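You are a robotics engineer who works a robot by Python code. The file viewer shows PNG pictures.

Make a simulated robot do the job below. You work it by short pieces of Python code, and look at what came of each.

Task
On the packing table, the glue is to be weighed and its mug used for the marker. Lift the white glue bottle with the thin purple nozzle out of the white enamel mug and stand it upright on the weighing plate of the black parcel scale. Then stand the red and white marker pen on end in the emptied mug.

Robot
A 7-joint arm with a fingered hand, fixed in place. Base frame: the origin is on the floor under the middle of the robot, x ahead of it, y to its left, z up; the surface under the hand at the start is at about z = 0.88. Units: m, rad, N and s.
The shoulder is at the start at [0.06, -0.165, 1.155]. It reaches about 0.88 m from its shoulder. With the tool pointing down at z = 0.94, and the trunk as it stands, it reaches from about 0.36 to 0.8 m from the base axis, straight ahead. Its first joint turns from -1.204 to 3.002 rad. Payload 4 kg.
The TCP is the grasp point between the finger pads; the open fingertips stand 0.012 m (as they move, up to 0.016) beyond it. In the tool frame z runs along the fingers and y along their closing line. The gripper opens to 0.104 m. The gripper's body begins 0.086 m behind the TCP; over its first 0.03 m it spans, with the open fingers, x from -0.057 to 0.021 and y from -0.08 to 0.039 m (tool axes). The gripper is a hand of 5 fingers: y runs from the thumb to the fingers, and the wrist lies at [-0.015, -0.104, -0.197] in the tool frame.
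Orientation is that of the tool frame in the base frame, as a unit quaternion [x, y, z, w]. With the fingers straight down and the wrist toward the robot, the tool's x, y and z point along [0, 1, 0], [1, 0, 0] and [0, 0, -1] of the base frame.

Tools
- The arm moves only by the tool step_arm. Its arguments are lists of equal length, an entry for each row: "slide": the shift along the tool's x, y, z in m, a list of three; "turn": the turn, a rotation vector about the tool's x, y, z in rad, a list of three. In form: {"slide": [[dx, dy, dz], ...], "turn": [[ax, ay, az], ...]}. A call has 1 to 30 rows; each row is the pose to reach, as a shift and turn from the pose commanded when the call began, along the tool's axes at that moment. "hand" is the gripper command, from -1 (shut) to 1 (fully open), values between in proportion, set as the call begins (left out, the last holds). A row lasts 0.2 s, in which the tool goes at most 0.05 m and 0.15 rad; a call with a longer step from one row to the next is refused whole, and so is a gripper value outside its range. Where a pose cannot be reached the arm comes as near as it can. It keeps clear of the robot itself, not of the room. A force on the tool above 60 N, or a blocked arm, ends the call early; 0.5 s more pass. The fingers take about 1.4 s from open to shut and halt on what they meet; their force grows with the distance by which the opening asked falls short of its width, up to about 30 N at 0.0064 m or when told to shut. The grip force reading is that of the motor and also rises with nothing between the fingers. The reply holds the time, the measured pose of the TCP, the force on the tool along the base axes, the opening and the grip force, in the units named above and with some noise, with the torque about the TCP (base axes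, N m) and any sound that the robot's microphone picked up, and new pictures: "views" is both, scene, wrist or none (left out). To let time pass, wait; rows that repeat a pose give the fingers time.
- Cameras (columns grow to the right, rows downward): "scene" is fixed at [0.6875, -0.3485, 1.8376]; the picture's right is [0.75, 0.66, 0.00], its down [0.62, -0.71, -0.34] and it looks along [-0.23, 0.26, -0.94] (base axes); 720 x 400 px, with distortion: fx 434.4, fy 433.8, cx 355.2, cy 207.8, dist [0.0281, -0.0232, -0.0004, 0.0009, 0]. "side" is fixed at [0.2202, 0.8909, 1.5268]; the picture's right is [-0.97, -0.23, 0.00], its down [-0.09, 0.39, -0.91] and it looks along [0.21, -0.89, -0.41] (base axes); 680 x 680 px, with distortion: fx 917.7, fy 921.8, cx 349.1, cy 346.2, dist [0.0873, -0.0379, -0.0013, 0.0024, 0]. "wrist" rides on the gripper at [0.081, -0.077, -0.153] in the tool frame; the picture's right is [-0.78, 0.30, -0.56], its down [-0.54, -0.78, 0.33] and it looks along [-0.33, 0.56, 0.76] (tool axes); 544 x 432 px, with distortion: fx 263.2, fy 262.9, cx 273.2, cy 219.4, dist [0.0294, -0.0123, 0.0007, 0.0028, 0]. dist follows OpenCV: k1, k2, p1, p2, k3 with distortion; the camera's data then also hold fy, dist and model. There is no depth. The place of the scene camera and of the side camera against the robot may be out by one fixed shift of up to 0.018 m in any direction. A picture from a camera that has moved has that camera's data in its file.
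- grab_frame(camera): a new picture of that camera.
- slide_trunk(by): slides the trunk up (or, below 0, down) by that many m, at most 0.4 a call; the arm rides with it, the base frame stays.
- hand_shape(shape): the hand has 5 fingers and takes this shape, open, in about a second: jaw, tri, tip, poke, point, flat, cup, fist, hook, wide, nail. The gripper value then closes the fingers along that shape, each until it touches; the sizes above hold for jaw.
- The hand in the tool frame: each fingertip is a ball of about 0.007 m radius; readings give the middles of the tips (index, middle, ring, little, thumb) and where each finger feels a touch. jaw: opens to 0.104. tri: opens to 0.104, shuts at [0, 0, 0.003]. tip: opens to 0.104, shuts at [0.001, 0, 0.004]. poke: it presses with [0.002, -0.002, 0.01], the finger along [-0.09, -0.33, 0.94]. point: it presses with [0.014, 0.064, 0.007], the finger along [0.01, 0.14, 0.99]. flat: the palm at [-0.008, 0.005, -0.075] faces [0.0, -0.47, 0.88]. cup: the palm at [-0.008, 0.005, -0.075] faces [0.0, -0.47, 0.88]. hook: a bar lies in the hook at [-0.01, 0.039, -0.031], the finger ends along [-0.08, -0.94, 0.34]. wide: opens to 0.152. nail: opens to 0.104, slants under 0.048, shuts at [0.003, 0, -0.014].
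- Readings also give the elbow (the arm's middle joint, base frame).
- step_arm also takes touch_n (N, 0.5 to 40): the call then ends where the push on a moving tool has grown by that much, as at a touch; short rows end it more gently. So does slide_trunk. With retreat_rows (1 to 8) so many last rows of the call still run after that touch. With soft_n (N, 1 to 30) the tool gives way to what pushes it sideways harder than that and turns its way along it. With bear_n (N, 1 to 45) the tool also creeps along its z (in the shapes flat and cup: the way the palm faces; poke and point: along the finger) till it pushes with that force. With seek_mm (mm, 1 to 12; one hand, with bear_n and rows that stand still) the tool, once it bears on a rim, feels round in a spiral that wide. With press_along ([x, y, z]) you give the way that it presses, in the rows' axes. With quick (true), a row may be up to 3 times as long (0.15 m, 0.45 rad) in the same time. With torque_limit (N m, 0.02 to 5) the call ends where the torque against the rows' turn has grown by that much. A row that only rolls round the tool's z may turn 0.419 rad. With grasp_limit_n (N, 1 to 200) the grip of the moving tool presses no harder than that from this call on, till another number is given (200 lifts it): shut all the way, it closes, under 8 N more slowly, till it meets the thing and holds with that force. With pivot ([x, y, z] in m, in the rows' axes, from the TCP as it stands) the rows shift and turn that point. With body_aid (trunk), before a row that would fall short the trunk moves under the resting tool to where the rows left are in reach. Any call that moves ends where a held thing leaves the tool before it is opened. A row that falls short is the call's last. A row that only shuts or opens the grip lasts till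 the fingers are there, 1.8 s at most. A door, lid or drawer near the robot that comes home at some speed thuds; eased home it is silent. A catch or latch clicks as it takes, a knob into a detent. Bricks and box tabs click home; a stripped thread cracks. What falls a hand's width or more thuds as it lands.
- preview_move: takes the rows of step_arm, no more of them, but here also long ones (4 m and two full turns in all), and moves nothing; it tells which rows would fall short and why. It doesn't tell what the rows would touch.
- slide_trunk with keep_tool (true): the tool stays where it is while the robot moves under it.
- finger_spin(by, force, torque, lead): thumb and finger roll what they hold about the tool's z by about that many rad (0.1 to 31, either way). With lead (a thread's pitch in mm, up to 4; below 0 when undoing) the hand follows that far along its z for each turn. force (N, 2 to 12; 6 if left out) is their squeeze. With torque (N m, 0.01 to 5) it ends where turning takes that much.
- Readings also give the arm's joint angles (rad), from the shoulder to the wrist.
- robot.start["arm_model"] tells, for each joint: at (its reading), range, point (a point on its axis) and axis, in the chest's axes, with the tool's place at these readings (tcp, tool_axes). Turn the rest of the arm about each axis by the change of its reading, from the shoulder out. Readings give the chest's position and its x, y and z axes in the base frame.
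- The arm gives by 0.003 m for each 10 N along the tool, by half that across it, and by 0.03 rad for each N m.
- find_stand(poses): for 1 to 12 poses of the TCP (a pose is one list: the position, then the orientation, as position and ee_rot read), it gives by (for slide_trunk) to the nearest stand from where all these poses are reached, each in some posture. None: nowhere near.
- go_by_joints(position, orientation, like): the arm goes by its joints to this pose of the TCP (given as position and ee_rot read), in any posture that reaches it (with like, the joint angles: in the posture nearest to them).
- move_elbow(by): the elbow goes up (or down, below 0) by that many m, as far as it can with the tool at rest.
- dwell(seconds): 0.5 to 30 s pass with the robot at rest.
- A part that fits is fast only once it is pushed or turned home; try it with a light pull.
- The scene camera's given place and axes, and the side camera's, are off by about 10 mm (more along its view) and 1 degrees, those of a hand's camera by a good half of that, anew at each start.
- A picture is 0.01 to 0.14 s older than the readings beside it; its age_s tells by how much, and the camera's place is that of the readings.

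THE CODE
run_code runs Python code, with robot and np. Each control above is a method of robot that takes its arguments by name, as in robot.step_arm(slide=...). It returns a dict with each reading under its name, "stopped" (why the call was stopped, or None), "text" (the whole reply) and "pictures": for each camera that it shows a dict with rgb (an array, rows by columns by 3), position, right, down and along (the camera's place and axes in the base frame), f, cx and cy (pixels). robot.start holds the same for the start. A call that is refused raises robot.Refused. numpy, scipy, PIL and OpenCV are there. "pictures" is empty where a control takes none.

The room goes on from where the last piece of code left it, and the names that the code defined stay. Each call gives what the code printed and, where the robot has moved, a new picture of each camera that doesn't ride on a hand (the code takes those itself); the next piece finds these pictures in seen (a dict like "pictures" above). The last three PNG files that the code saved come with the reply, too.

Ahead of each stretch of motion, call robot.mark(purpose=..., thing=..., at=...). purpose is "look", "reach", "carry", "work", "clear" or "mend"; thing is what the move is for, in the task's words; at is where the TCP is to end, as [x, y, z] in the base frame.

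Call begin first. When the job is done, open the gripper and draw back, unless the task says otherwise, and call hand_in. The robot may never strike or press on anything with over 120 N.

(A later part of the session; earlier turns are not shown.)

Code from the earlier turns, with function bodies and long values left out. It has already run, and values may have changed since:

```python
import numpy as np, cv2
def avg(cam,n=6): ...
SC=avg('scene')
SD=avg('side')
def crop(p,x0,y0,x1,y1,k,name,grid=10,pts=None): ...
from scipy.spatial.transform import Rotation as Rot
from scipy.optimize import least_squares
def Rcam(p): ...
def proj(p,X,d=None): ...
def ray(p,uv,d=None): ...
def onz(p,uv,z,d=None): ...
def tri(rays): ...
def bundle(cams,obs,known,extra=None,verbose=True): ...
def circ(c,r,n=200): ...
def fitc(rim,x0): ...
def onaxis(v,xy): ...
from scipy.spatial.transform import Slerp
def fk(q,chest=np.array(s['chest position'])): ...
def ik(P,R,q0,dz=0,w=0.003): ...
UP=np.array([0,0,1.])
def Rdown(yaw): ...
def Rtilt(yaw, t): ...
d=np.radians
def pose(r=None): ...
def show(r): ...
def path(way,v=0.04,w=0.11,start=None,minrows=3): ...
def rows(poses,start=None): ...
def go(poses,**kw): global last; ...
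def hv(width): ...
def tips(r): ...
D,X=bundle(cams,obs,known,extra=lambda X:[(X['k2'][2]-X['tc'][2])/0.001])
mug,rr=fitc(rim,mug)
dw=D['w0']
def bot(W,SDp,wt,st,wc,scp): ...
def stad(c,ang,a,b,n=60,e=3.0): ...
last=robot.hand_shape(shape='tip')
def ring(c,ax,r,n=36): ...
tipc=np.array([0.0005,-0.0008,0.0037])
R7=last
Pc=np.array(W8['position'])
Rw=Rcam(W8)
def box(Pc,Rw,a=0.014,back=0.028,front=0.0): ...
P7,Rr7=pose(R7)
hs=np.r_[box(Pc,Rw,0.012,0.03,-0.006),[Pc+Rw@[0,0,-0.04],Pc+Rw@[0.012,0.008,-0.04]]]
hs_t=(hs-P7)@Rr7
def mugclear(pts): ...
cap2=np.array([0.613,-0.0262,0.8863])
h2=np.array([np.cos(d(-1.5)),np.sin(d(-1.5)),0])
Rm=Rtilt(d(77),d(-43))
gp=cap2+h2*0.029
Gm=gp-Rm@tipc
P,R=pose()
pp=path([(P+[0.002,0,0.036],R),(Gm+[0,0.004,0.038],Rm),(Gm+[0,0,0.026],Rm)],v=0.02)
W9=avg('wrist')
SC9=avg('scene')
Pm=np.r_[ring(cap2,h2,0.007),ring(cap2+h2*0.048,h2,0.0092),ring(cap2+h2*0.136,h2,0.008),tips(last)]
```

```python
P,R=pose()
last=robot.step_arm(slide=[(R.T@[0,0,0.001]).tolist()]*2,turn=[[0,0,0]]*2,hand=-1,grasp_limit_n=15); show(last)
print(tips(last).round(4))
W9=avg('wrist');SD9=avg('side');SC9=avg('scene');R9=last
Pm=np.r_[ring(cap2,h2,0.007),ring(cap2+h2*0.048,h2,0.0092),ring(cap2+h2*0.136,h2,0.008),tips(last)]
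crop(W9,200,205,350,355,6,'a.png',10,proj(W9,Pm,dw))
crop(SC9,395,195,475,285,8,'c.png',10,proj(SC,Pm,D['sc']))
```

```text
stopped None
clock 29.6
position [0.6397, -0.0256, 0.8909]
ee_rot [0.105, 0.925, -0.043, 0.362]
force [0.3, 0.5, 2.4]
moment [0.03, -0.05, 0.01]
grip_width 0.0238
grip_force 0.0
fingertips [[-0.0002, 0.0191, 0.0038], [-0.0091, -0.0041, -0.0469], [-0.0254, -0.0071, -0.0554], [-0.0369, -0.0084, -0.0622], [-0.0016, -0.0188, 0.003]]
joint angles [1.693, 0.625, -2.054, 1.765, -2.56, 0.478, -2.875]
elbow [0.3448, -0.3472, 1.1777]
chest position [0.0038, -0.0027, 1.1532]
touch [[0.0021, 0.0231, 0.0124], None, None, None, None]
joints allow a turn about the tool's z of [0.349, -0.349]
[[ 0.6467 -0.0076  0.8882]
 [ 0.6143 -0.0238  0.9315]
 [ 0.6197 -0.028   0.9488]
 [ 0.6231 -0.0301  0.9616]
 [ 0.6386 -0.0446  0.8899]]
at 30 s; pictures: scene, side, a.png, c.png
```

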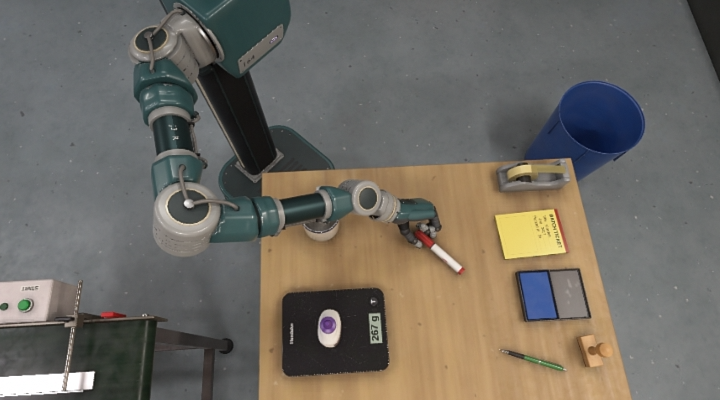

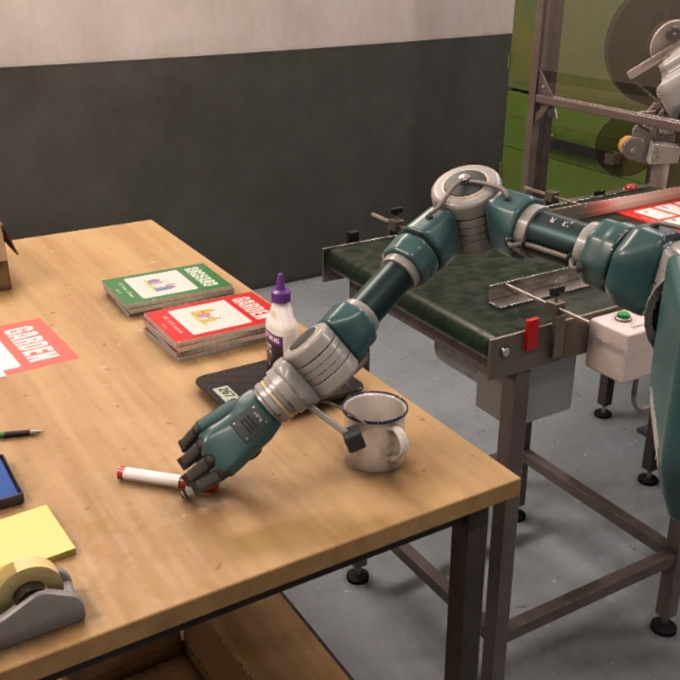

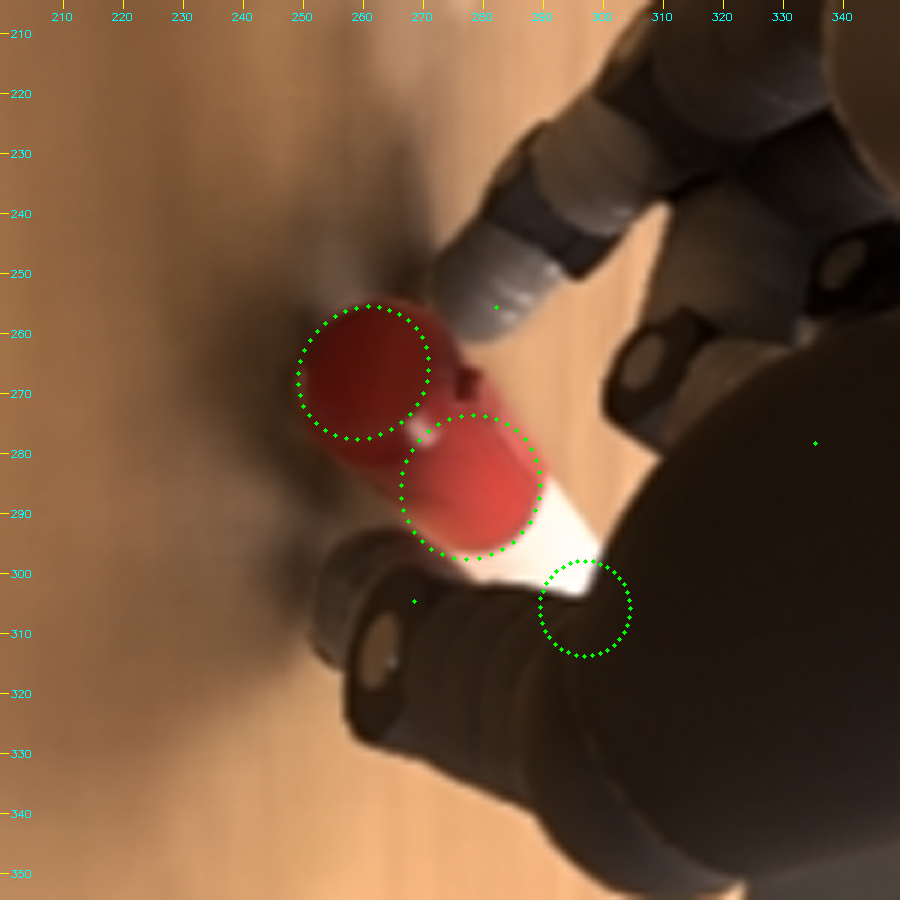

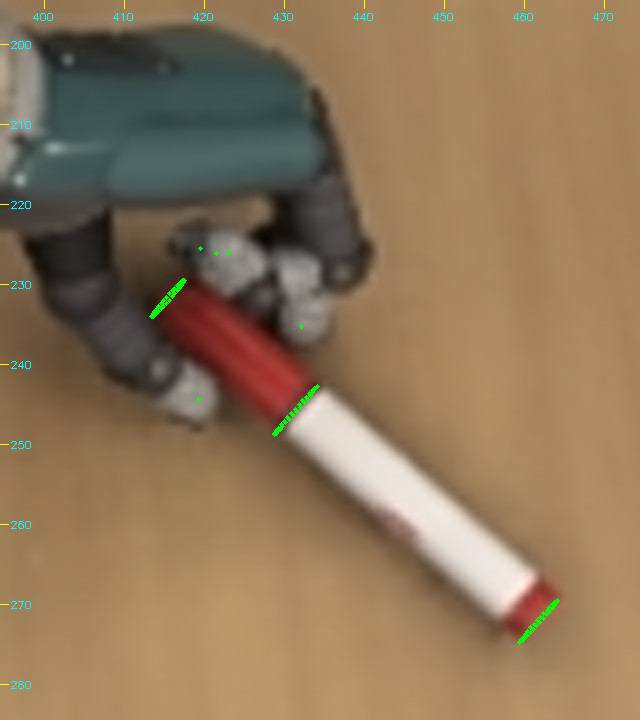

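```python
last=robot.step_arm(slide=[[0,0,0]],turn=[[0,0,0]],hand=-1); show(last)
print(tips(last).round(4))
W9=avg('wrist');SD9=avg('side');SC9=avg('scene');R9=last
Pm=np.r_[ring(cap2,h2,0.007),ring(cap2+h2*0.048,h2,0.0092),ring(cap2+h2*0.136,h2,0.008),tips(last)]
crop(W9,200,205,350,355,6,'a.png',10,proj(W9,Pm,dw))
crop(SC9,395,195,475,285,8,'c.png',10,proj(SC,Pm,D['sc']))
```

```text
stopped None
clock 30.3
position [0.6384, -0.0243, 0.8921]
ee_rot [0.103, 0.925, -0.041, 0.365]
force [0.6, 1.0, 4.0]
moment [0.06, -0.04, 0.03]
grip_width 0.0141
grip_force 15.1
fingertips [[-0.0002, 0.0142, 0.0037], [-0.0092, -0.0033, -0.0491], [-0.0254, -0.0068, -0.0561], [-0.0364, -0.0084, -0.0631], [-0.0005, -0.014, 0.0033]]
joint angles [1.691, 0.625, -2.053, 1.763, -2.562, 0.476, -2.875]
elbow [0.3448, -0.3472, 1.1777]
chest position [0.0045, -0.0019, 1.1522]
mean force [0.15, 1.38, 3.06]
touch [[0.0005, 0.0118, 0.008], None, None, None, [0.0011, -0.009, 0.002]]
joints allow a turn about the tool's z of [0.349, -0.349]
[[ 0.6441 -0.011   0.8895]
 [ 0.6115 -0.0216  0.9343]
 [ 0.6176 -0.0265  0.9504]
 [ 0.6205 -0.0288  0.9631]
 [ 0.6379 -0.0385  0.89  ]]
at 30 s; pictures: scene, side, a.png, c.png
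```

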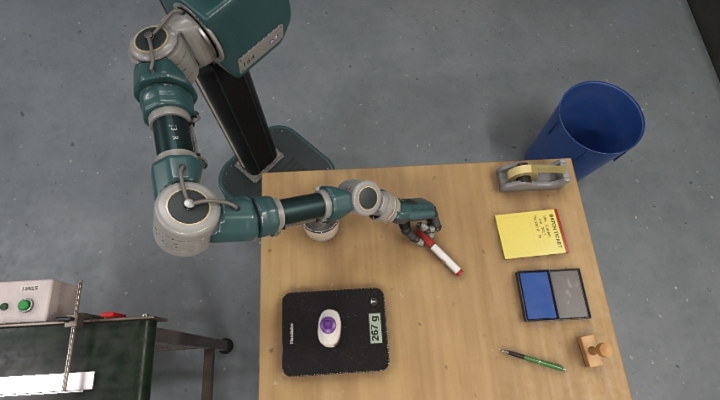

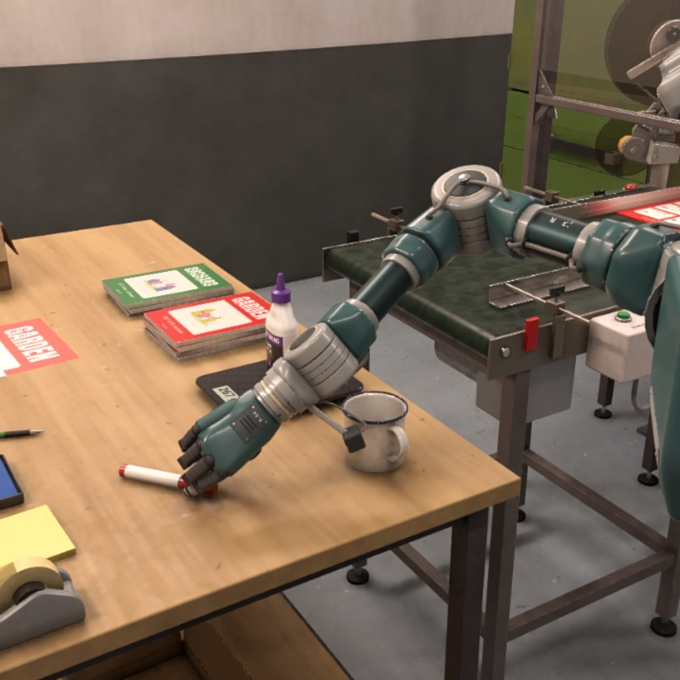

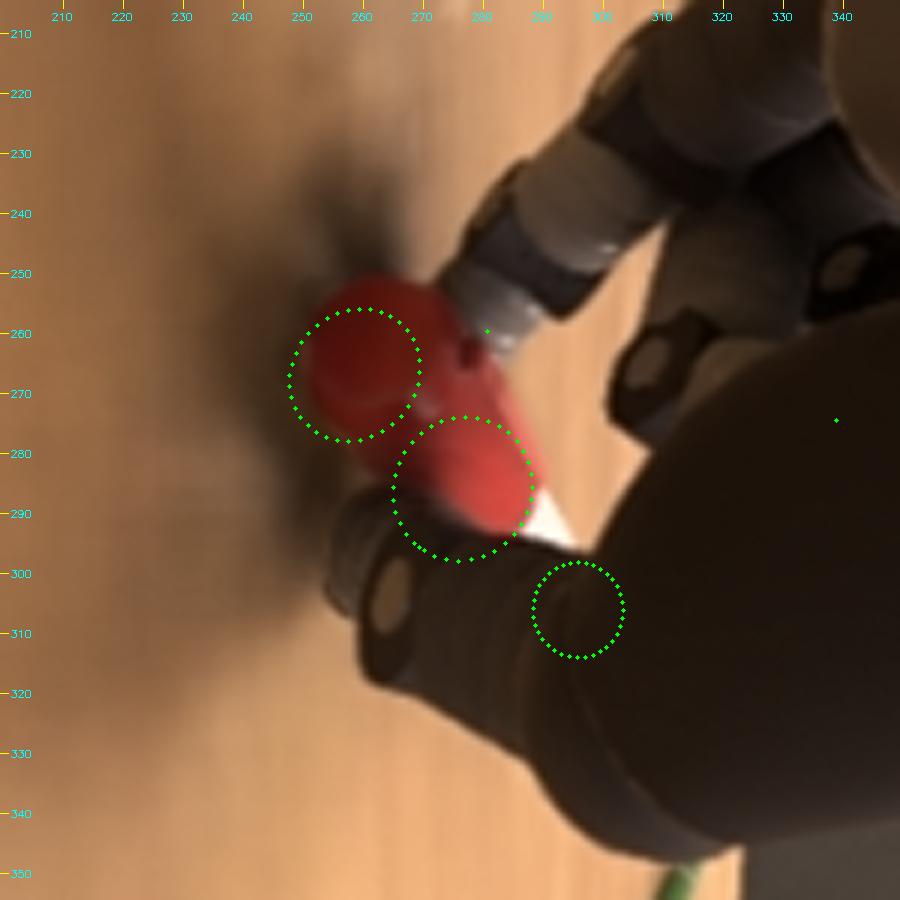

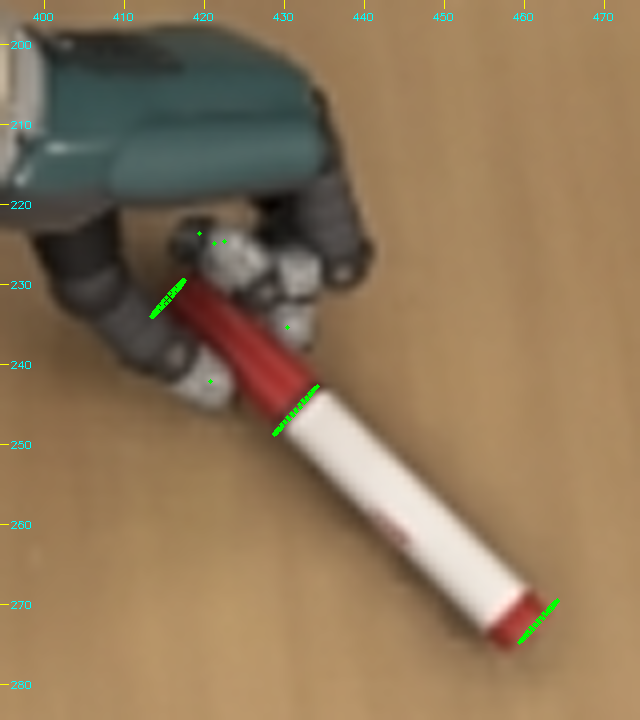

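```python
crop(SD9,105,450,235,510,8,'b.png',10)
tl=tri([ray(SC,(460.7,273),D['sc']),ray(SD,(119.8,469.7),D['sd'])]); ju=onz(SC,(432.2,245.2),tl[2]+0.0005,D['sc'])
print(tl,ju)
h3=tl-ju; h3/=np.linalg.norm(h3); print(np.degrees(np.arctan2(h3[1],h3[0])))
P,R=pose(); a_t=R.T@h3; tail_t=R.T@(tl-P); print(a_t,tail_t,np.linalg.norm(tail_t))
def upright(a_t,Rnom):
    v=Rnom@a_t; ax=np.cross(v,-UP); return Rot.from_rotvec(ax/np.linalg.norm(ax)*np.arccos(np.clip(-v[2],-1,1))).as_matrix()@Rnom
Rf=upright(a_t,Rtilt(d(0),d(47))); print(Rf.round(3))
Pf=np.array([mug[0],mug[1],0.985])-Rf@tail_t; print(Pf)
Rmid=Slerp([0,1],Rot.from_matrix([R,Rf]))
way=[(P+[0,0,0.065],R),([0.57,-0.055,1.065],Rmid(0.4).as_matrix()),([0.47,-0.13,1.105],Rmid(0.88).as_matrix()),(Pf,Rf)]
pp=path(way,v=0.03,w=0.105)
print(len(pp),robot.preview_move(**rows(pp))['text'])
q=np.array(last['joint angles'])
for Pp,Rp in pp:
    q,e,pts=ik(Pp,Rp,q); print(Pp.round(3),'tail',(Pp+Rp@tail_t).round(3),q.round(2),round(e,4),pts[3].round(2),pts[5].round(2),round(mugclear(hs_t@Rp.T+Pp),3))
for z in (0.93,0.882):
    q,e,pts=ik(np.array([mug[0],mug[1],z])-Rf@tail_t,Rf,q); print(q.round(2),round(e,4),pts[3].round(2),pts[5].round(2))
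```

```text
[ 0.74922781 -0.03223813  0.88569883] [ 0.66132644 -0.02530831  0.88619883]
-4.507662551202032
[-0.71918022  0.14288636  0.67997302] [-0.0758846   0.01666848  0.07968991] 0.11129597091273467
[[ 0.104  0.99  -0.098]
 [ 0.687 -0.     0.727]
 [ 0.719 -0.143 -0.68 ]]
[ 0.43614182 -0.16153093  1.09614339]
24 every row is in reach
fingertips at the last pose, as now bent (base frame): [[0.45, -0.159, 1.09], [0.437, -0.204, 1.122], [0.433, -0.22, 1.116], [0.431, -0.232, 1.113], [0.423, -0.16, 1.095]]
[ 0.638 -0.024  0.902] tail [ 0.749 -0.032  0.896] [ 1.71  0.63 -2.06  1.76 -2.54  0.46 -2.89] 0.0 [ 0.34 -0.35  1.19] [ 0.49 -0.1   1.06] 0.023
[ 0.638 -0.024  0.922] tail [ 0.749 -0.032  0.915] [ 1.77  0.63 -2.08  1.78 -2.47  0.46 -2.91] 0.0 [ 0.34 -0.35  1.2 ] [ 0.49 -0.1   1.08] 0.028
[ 0.637 -0.025  0.949] tail [ 0.748 -0.034  0.941] [ 1.86  0.63 -2.11  1.8  -2.37  0.46 -2.94] 0.0 [ 0.34 -0.35  1.23] [ 0.49 -0.1   1.1 ] 0.05
[ 0.631 -0.027  0.968] tail [ 0.741 -0.04   0.956] [ 1.91  0.64 -2.11  1.82 -2.27  0.46 -2.94] 0.0 [ 0.33 -0.35  1.24] [ 0.49 -0.1   1.13] 0.07
[ 0.623 -0.031  0.982] tail [ 0.731 -0.049  0.962] [ 1.95  0.67 -2.11  1.84 -2.17  0.48 -2.91] 0.0 [ 0.32 -0.36  1.25] [ 0.49 -0.11  1.14] 0.09
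[ 0.614 -0.035  0.995] tail [ 0.72  -0.058  0.968] [ 1.98  0.69 -2.1   1.86 -2.08  0.49 -2.89] 0.0 [ 0.31 -0.37  1.26] [ 0.48 -0.12  1.16] 0.111
[ 0.606 -0.039  1.009] tail [ 0.708 -0.066  0.974] [ 2.02  0.72 -2.09  1.88 -1.98  0.51 -2.87] 0.0 [ 0.3  -0.38  1.26] [ 0.48 -0.12  1.17] 0.132
[ 0.597 -0.043  1.022] tail [ 0.695 -0.073  0.98 ] [ 2.04  0.75 -2.08  1.89 -1.89  0.53 -2.85] 0.0 [ 0.3  -0.38  1.27] [ 0.48 -0.13  1.19] 0.154
[ 0.588 -0.047  1.036] tail [ 0.682 -0.08   0.987] [ 2.07  0.78 -2.06  1.9  -1.8   0.56 -2.83] 0.0 [ 0.29 -0.39  1.27] [ 0.47 -0.14  1.2 ] 0.176
[ 0.58  -0.051  1.05 ] tail [ 0.669 -0.086  0.993] [ 2.09  0.81 -2.04  1.91 -1.72  0.58 -2.8 ] 0.0 [ 0.28 -0.4   1.27] [ 0.47 -0.14  1.22] 0.197
[ 0.571 -0.055  1.062] tail [ 0.654 -0.092  0.997] [ 2.11  0.84 -2.02  1.92 -1.66  0.61 -2.76] 0.0 [ 0.27 -0.41  1.27] [ 0.46 -0.15  1.23] 0.217
[ 0.561 -0.062  1.069] tail [ 0.638 -0.099  0.998] [ 2.13  0.88 -2.02  1.94 -1.6   0.63 -2.71] 0.0 [ 0.26 -0.42  1.27] [ 0.46 -0.16  1.24] 0.231
[ 0.55  -0.07   1.073] tail [ 0.621 -0.106  0.995] [ 2.14  0.92 -2.01  1.96 -1.56  0.65 -2.66] 0.0 [ 0.25 -0.43  1.27] [ 0.45 -0.18  1.24] 0.243
[ 0.54  -0.078  1.077] tail [ 0.604 -0.113  0.993] [ 2.15  0.97 -2.01  1.98 -1.52  0.67 -2.61] 0.0 [ 0.24 -0.44  1.26] [ 0.44 -0.19  1.24] 0.254
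[ 0.529 -0.086  1.081] tail [ 0.586 -0.119  0.992] [ 2.16  1.02 -2.01  2.01 -1.48  0.68 -2.56] 0.0 [ 0.23 -0.44  1.26] [ 0.44 -0.2   1.25] 0.264
[ 0.519 -0.094  1.086] tail [ 0.568 -0.124  0.991] [ 2.18  1.06 -2.    2.03 -1.44  0.7  -2.51] 0.0 [ 0.21 -0.45  1.25] [ 0.43 -0.22  1.25] 0.275
[ 0.508 -0.101  1.09 ] tail [ 0.551 -0.129  0.991] [ 2.19  1.11 -2.    2.05 -1.41  0.72 -2.45] 0.0 [ 0.2  -0.46  1.25] [ 0.42 -0.23  1.25] 0.285
[ 0.498 -0.109  1.094] tail [ 0.533 -0.133  0.991] [ 2.2   1.16 -2.    2.07 -1.37  0.74 -2.4 ] 0.0 [ 0.19 -0.47  1.24] [ 0.41 -0.24  1.25] 0.294
[ 0.487 -0.117  1.098] tail [ 0.515 -0.136  0.992] [ 2.22  1.21 -2.    2.09 -1.34  0.76 -2.34] 0.0 [ 0.17 -0.48  1.23] [ 0.4  -0.25  1.25] 0.303
[ 0.476 -0.125  1.102] tail [ 0.497 -0.138  0.994] [ 2.23  1.27 -2.    2.11 -1.31  0.78 -2.28] 0.0 [ 0.16 -0.48  1.22] [ 0.39 -0.27  1.25] 0.311
[ 0.464 -0.135  1.103] tail [ 0.478 -0.143  0.993] [ 2.25  1.33 -2.    2.14 -1.28  0.81 -2.23] 0.0 [ 0.14 -0.49  1.21] [ 0.38 -0.28  1.25] 0.314
[ 0.45  -0.148  1.1  ] tail [ 0.457 -0.149  0.989] [ 2.25  1.41 -2.01  2.17 -1.26  0.83 -2.18] 0.0 [ 0.12 -0.5   1.19] [ 0.37 -0.3   1.24] 0.313
[ 0.441 -0.157  1.097] tail [ 0.444 -0.154  0.986] [ 2.26  1.47 -2.01  2.19 -1.25  0.85 -2.16] 0.0 [ 0.11 -0.5   1.18] [ 0.36 -0.31  1.24] 0.312
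[ 0.436 -0.162  1.096] tail [ 0.437 -0.156  0.985] [ 2.26  1.5  -2.01  2.2  -1.24  0.87 -2.14] 0.0 [ 0.1  -0.5   1.18] [ 0.35 -0.32  1.23] 0.312
[ 2.17  1.53 -2.1   2.23 -1.33  0.74 -2.18] 0.0 [ 0.09 -0.5   1.16] [ 0.35 -0.32  1.18]
[ 2.08  1.53 -2.17  2.23 -1.41  0.61 -2.22] 0.0 [ 0.09 -0.5   1.16] [ 0.35 -0.32  1.13]
at 30 s; pictures: scene, side, b.png
```

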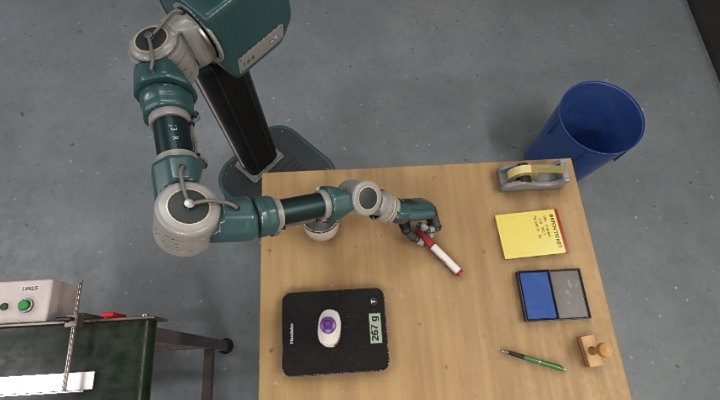

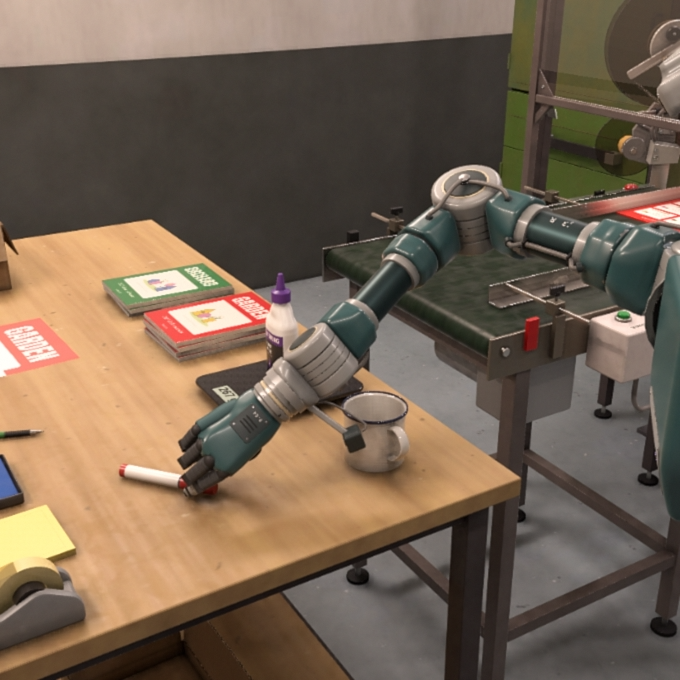

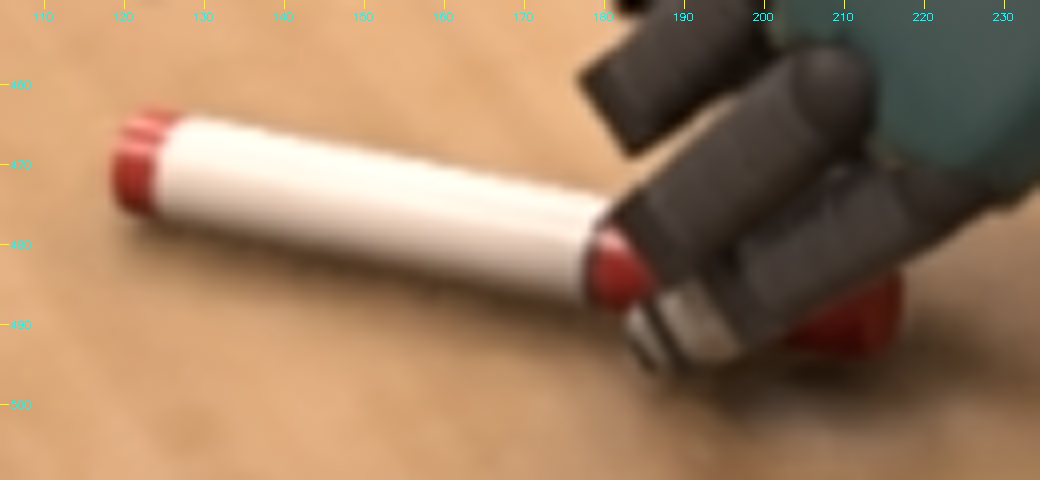

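```python
robot.mark(purpose='carry',thing='red and white marker pen',at=[0.436,-0.161,0.992])
go(pp)
W10=avg('wrist');SD10=avg('side');SC10=avg('scene');R10=last
P,R=pose()
Pm=np.r_[ring(P+R@tail_t,R@a_t,0.008),ring(P+R@(tail_t-a_t*0.136),R@a_t,0.007),tips(last)]
crop(W10,200,205,380,385,5,'a.png',10,proj(W10,Pm,dw))
crop(SD10,320,250,450,480,4,'b.png',10,proj(SD,Pm,D['sd']))
crop(SC10,270,150,360,250,8,'c.png',10,proj(SC,Pm,D['sc']))
```

```text
stopped None
clock 35.6
position [0.4373, -0.162, 1.0955]
ee_rot [0.669, 0.627, 0.229, -0.326]
force [-0.2, 0.2, -0.9]
moment [0.01, 0.01, 0.0]
grip_width 0.0123
grip_force 7.0
fingertips [[-0.0007, 0.0128, 0.004], [-0.0087, -0.0018, -0.0584], [-0.0255, -0.0036, -0.0658], [-0.037, -0.0049, -0.071], [-0.0006, -0.0154, 0.0031]]
joint angles [2.286, 1.487, -2.019, 2.196, -1.241, 0.874, -2.126]
elbow [0.1014, -0.5024, 1.1756]
chest position [0.0016, -0.0042, 1.1507]
touch [[0.0002, 0.0096, 0.0057], None, None, None, [0.0, -0.0087, 0.0032]]
joints allow a turn about the tool's z of [5.585, -0.349]
at 36 s; pictures: scene, side, a.png, b.png, c.png
```

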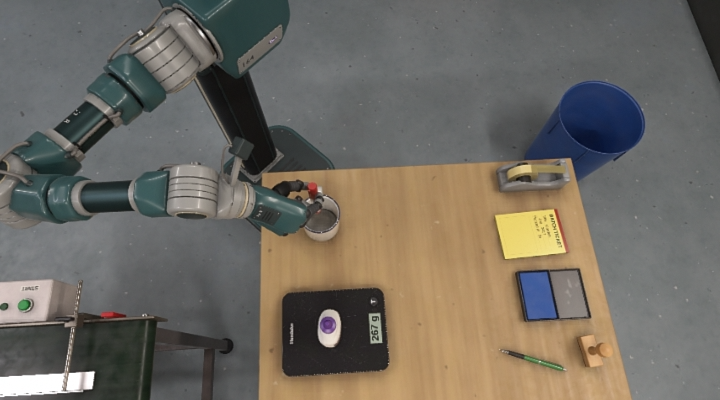

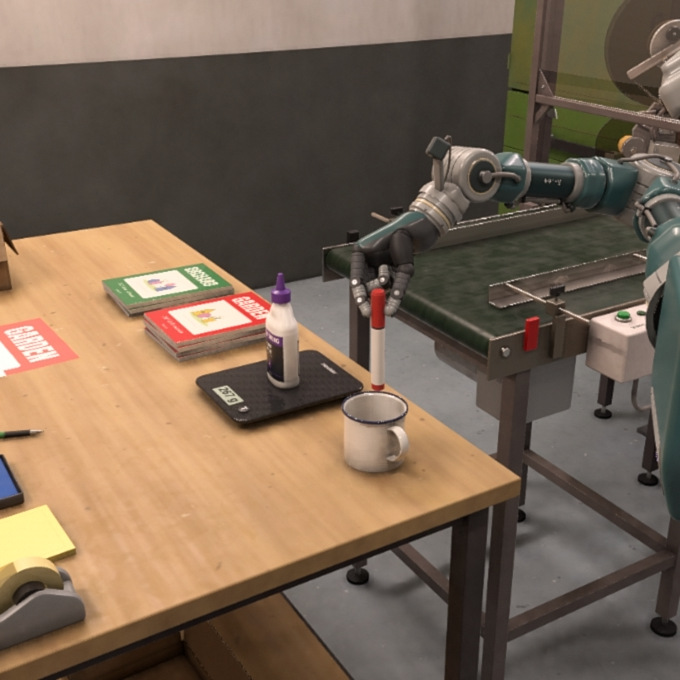

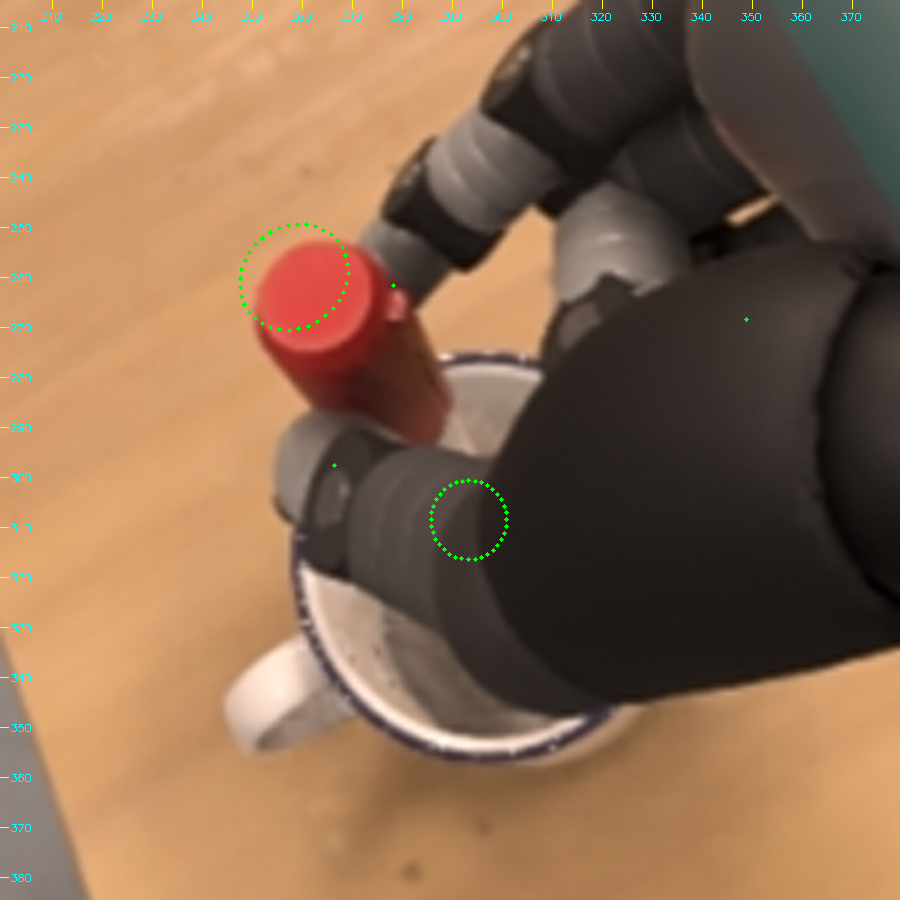

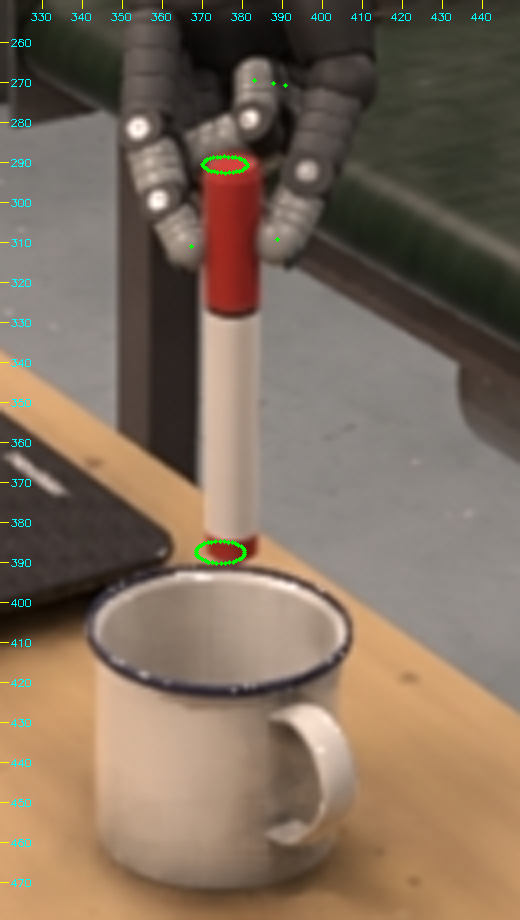

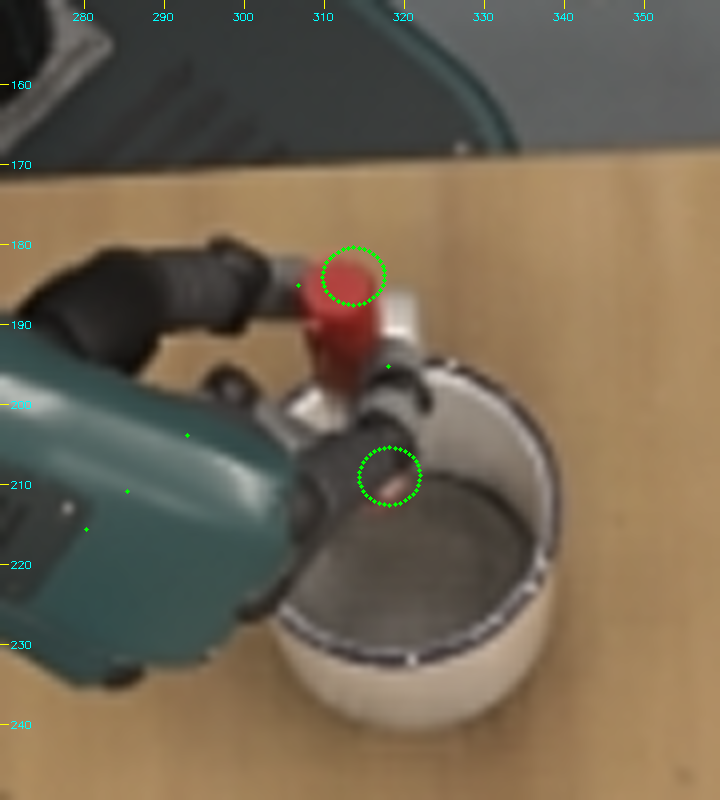

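```python
top=tri([ray(W10,(262.3,263.8),dw),ray(SD,(377.3,289.7),D['sd']),ray(SC,(312,185.3),D['sc'])]); print('top',top)
def f(x):
    a=np.array([x[0],x[1],-1]);a/=np.linalg.norm(a); t=top+a*x[2]
    return np.r_[proj(SD,t,D['sd'])[0]-(377,386.3),(proj(SC,t,D['sc'])[0]-(317.3,210.5))/1.0,(x[2]-0.136)/0.001]
o=least_squares(f,[0,0,0.136]); print(o.x,o.fun)
a=np.array([o.x[0],o.x[1],-1]);a/=np.linalg.norm(a); tl=top+a*o.x[2]; print('tail',tl)
P,R=pose(); a_t=R.T@a; tail_t=R.T@(tl-P)
Rf=upright(a_t,R); print(np.degrees(Rot.from_matrix(Rf@R.T).as_rotvec()))
Pf=np.array([mug[0],mug[1],0.894])-Rf@tail_t
pp=path([(np.array([mug[0],mug[1],0.96])-Rf@tail_t,Rf),(Pf,Rf)],v=0.022)
print(Pf,robot.preview_move(**rows(pp))['text'])
robot.mark(purpose='carry',thing='red and white marker pen',at=(Pf-[0,0,0.013]).tolist())
go(pp)
W11=avg('wrist');SD11=avg('side');SC11=avg('scene');R11=last
P,R=pose()
Pm=np.r_[ring(P+R@tail_t,R@a_t,0.008),ring(P+R@(tail_t-a_t*0.136),R@a_t,0.007),tips(last)]
crop(W11,180,190,380,385,5,'a.png',10,proj(W11,Pm,dw))
crop(SD11,320,310,450,480,6,'b.png',10,proj(SD,Pm,D['sd']))
crop(SC11,270,160,360,250,8,'c.png',10,proj(SC,Pm,D['sc']))
```

```text
top [ 0.43696361 -0.15969969  1.12014133]
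[-0.00716314 -0.0086939   0.13599513] [-0.63219836  0.1462732  -0.92015065 -0.4550052  -0.00486574]
tail [ 0.43598952 -0.16088195  0.98415483]
[ 4.98102599e-01 -4.10400465e-01  4.35044786e-16]
[ 0.4374534  -0.1578462   1.00533778] every row is in reach
fingertips at the last pose, as now bent (base frame): [[0.45, -0.154, 1.0], [0.44, -0.207, 1.038], [0.437, -0.223, 1.031], [0.435, -0.235, 1.026], [0.422, -0.156, 1.004]]
stopped None
clock 37.4
position [0.4396, -0.1585, 1.0059]
ee_rot [0.667, 0.628, 0.234, -0.326]
force [0.0, -0.8, 0.1]
moment [-0.03, 0.0, 0.04]
grip_width 0.0118
grip_force 6.8
fingertips [[-0.0007, 0.0128, 0.004], [-0.0087, -0.0018, -0.0584], [-0.0255, -0.0036, -0.0658], [-0.037, -0.0049, -0.071], [-0.0004, -0.0155, 0.003]]
joint angles [2.079, 1.51, -2.117, 2.236, -1.41, 0.639, -2.171]
elbow [0.0986, -0.5033, 1.1603]
chest position [0.0016, -0.0043, 1.1507]
touch [[-0.0001, 0.0092, 0.0049], None, None, None, [0.0006, -0.0096, 0.0033]]
joints allow a turn about the tool's z of [5.585, -0.175]
at 37 s; pictures: scene, side, a.png, b.png, c.png
```

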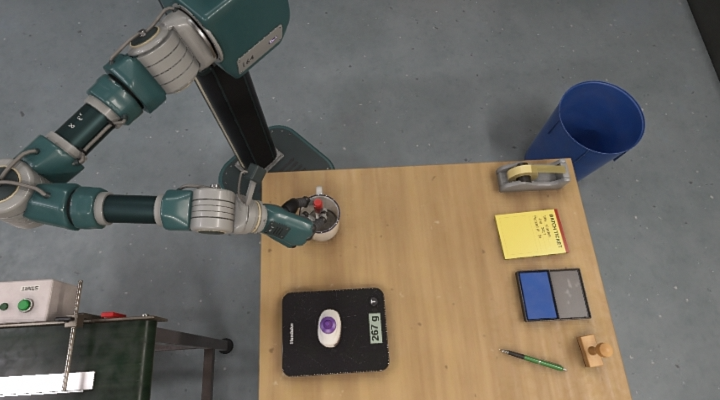

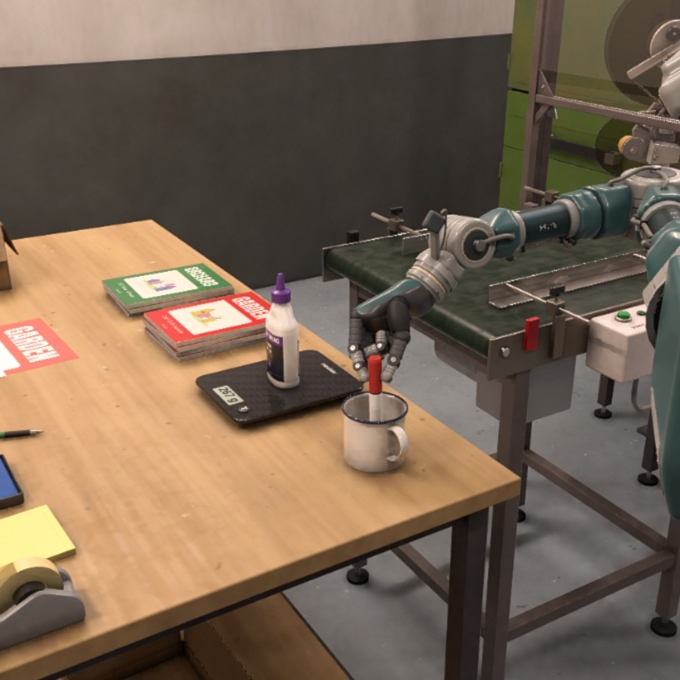

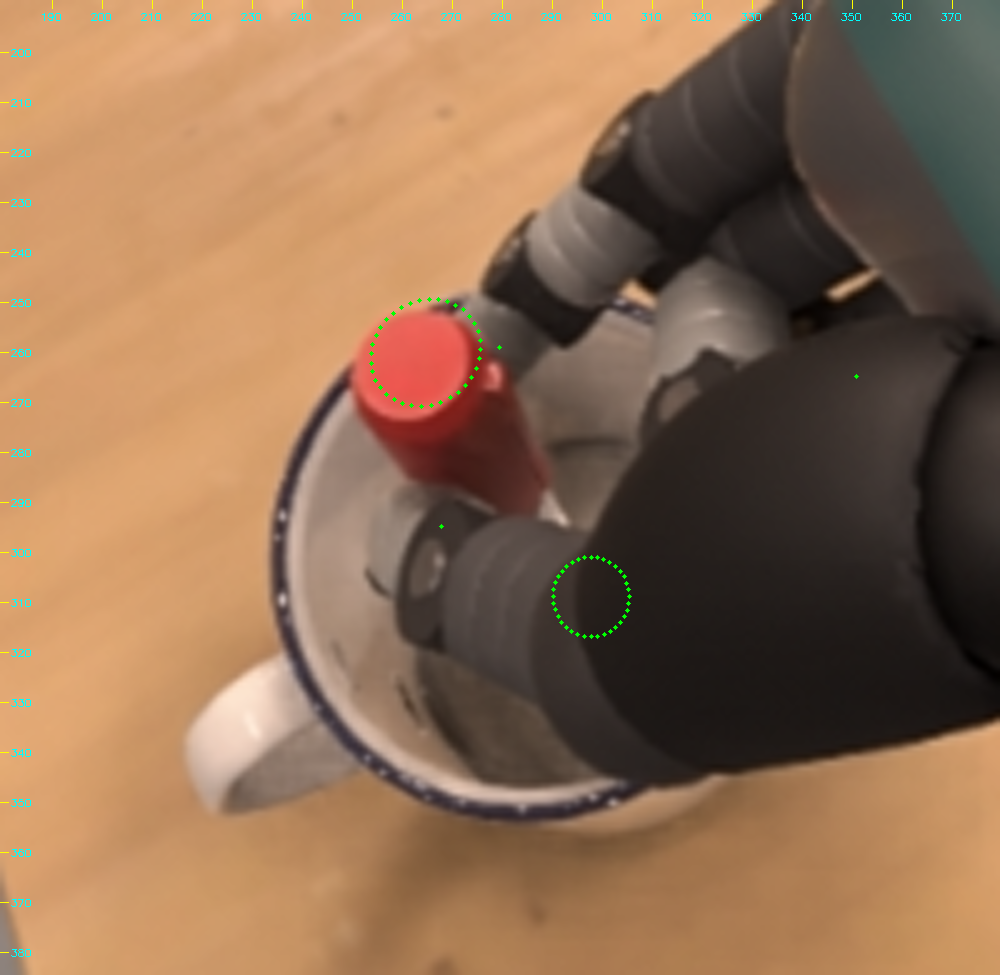

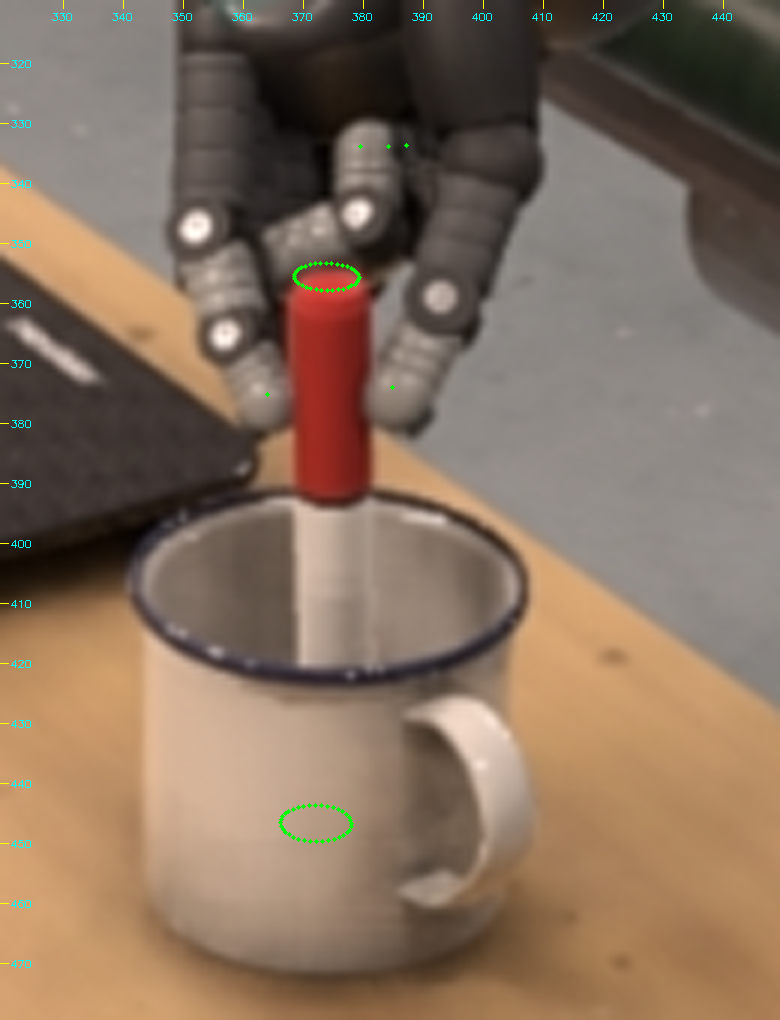

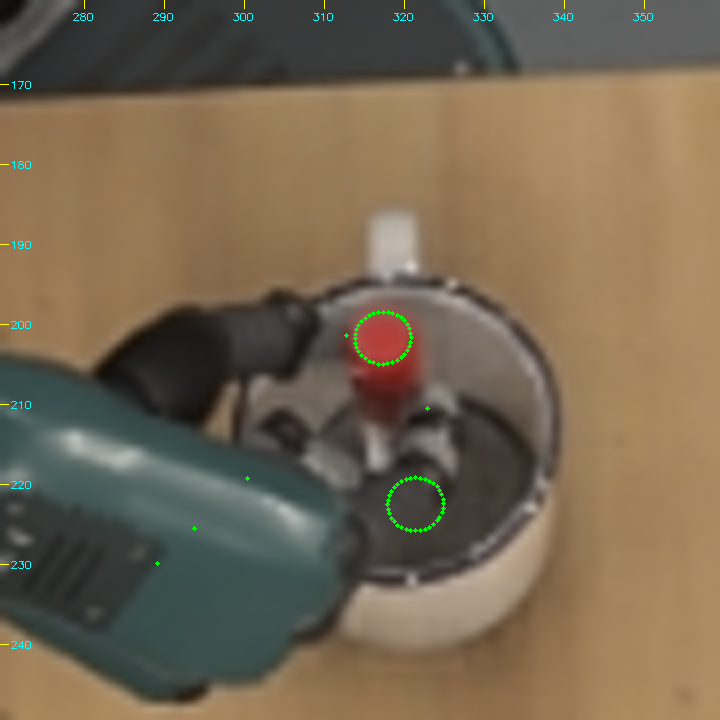

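```python
top=tri([ray(W11,(262.3,262.3),dw),ray(SD,(374.3,356.8),D['sd']),ray(SC,(317.3,201.8),D['sc'])]); print('top',top)
# edge points: distance of each ray from the axis should equal the radius
E=[(ray(SD,uv,D['sd']),r) for uv,r in [((367.7,362),.0088),((381.2,362),.0088),((368.7,390),.0088),((381.6,390),.0088),((369.0,398),.0085),((381.9,398),.0085),((369.7,419),.0085),((382.4,419),.0085)]]
E+=[(ray(W11,uv,dw),r) for uv,r in [((251.3,269),.0088),((261,284),.0088),((289.8,285),.0088),((293.5,294),.0085)]]
E+=[(ray(SC,uv,D['sc']),r) for uv,r in [((315,213.5),.0085),((315.5,217.5),.0085),((313.3,205),.0088),((322,205.5),.0088)]]
def f(x):
    a=np.array([x[0],x[1],-1]);a/=np.linalg.norm(a); t=top+[x[2],x[3],0]; out=[]
    for (c,v),r in E:
        n=np.cross(a,v);n/=np.linalg.norm(n); out.append((abs((t-c)@n)-r-x[4])/0.0005)
    return np.r_[out,x[2]/0.001,x[3]/0.001,x[4]/0.001]
o=least_squares(f,[0,0,0,0,0]); print(np.degrees(o.x[:2]),o.x[2:],o.fun.round(1), np.degrees(np.sqrt(np.diag(np.linalg.inv(o.jac.T@o.jac)))[:2]))
a=np.array([o.x[0],o.x[1],-1]);a/=np.linalg.norm(a); top=top+[o.x[2],o.x[3],0]; print(top+a*0.136)
Pm=np.r_[ring(top,a,0.007),ring(top+a*0.048,a,0.0088),ring(top+a*0.136,a,0.008)]
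crop(W11,230,230,330,330,8,'a.png',10,proj(W11,Pm,dw))
crop(SC11,295,185,345,235,14,'c.png',10,proj(SC,Pm,D['sc']))
```

```text
top [ 0.43817906 -0.15557623  1.02918348]
[-2.49681428  0.29124464] [ 2.40792177e-05 -4.66843186e-05 -3.61620225e-05] [ 0.4 -0.4 -0.1 -1.   0.4 -0.1  0.2 -0.1 -0.1  1.  -0.3 -0.4 -0.   0.6
  0.8 -0.8  0.  -0.  -0. ] [0.29211046 0.43962512]
[ 0.43228228 -0.15493227  0.89331418]
at 37 s; pictures: a.png, c.png
```

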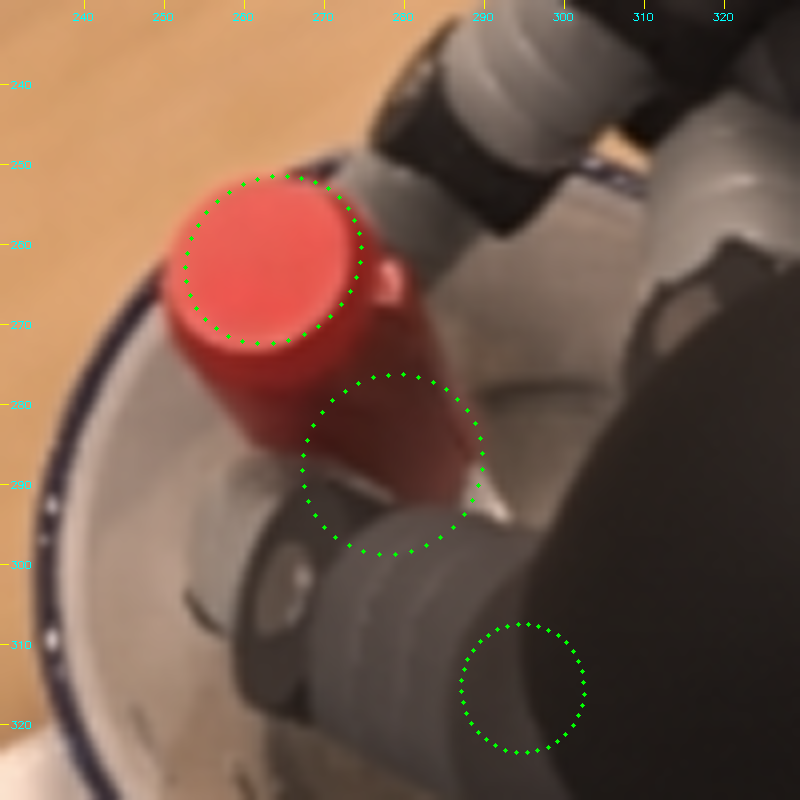

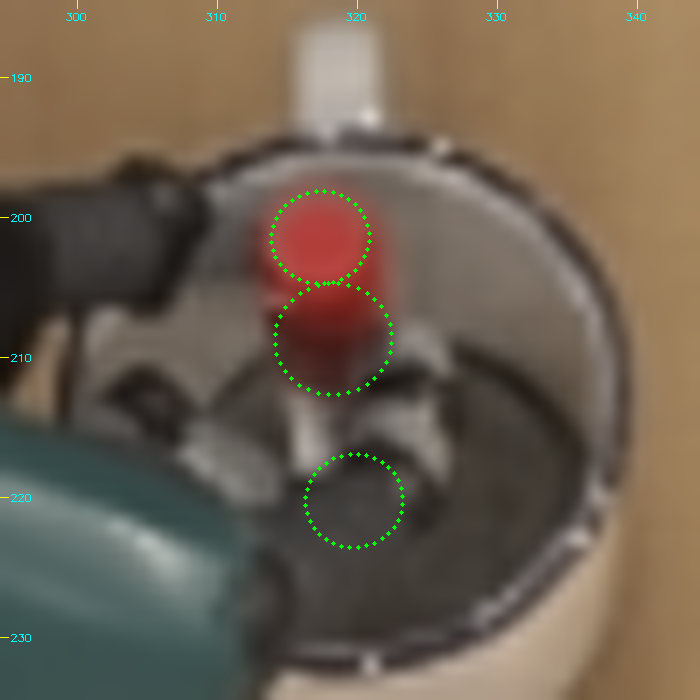

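```python
P,R=pose(); a_t=R.T@a; tail_t=R.T@(top+a*0.136-P); Rf=upright(a_t,R)
sl=Slerp([0,1],Rot.from_matrix([R,Rf]))
dz=[0.003,0.006,0.0085,0.0105,0.012,0.0135,0.015,0.0165,0.018]
pp=[(P+[-0.001*min(1,(i+1)/3),0,-z],sl(min(1,(i+1)/3)).as_matrix()) for i,z in enumerate(dz)]
go(pp,touch_n=2.0)
W12=avg('wrist');SD12=avg('side');SC12=avg('scene');R12=last
P,R=pose(); print(P+R@tail_t)
Pm=np.r_[ring(P+R@tail_t,R@a_t,0.008),ring(P+R@(tail_t-a_t*0.136),R@a_t,0.007),ring(P+R@(tail_t-a_t*0.088),R@a_t,0.0088),tips(last)]
crop(W12,200,210,350,360,6,'a.png',10,proj(W12,Pm,dw))
crop(SD12,320,310,450,480,6,'b.png',10,proj(SD,Pm,D['sd']))
```

```text
stopped stopped in row 7: the force on the tool changed by as much as was asked; the commanded pose now lies on the row's line, as far along as the tool got
clock 39.3
position [0.437, -0.157, 0.9932]
ee_rot [0.663, 0.634, 0.251, -0.309]
force [0.4, 1.1, 0.2]
moment [0.01, 0.01, -0.01]
grip_width 0.013
grip_force 8.8
fingertips [[0.0, 0.0124, 0.0049], [-0.0087, -0.0018, -0.0584], [-0.0255, -0.0036, -0.0658], [-0.037, -0.0049, -0.071], [-0.0004, -0.0155, 0.003]]
joint angles [2.044, 1.534, -2.133, 2.265, -1.494, 0.571, -2.159]
elbow [0.0905, -0.5036, 1.1531]
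chest position [0.0014, -0.0043, 1.1506]
touch [[-0.0002, 0.0095, 0.0039], None, None, None, [0.001, -0.0091, 0.0026]]
joints allow a turn about the tool's z of [5.585, -0.175]
stopped in row 7 the force on the tool changed by as much as was asked; the commanded pose now lies on the row's line, as far along as the tool got
[ 0.43531825 -0.15357722  0.88038466]
at 39 s; pictures: scene, side, a.png, b.png
```

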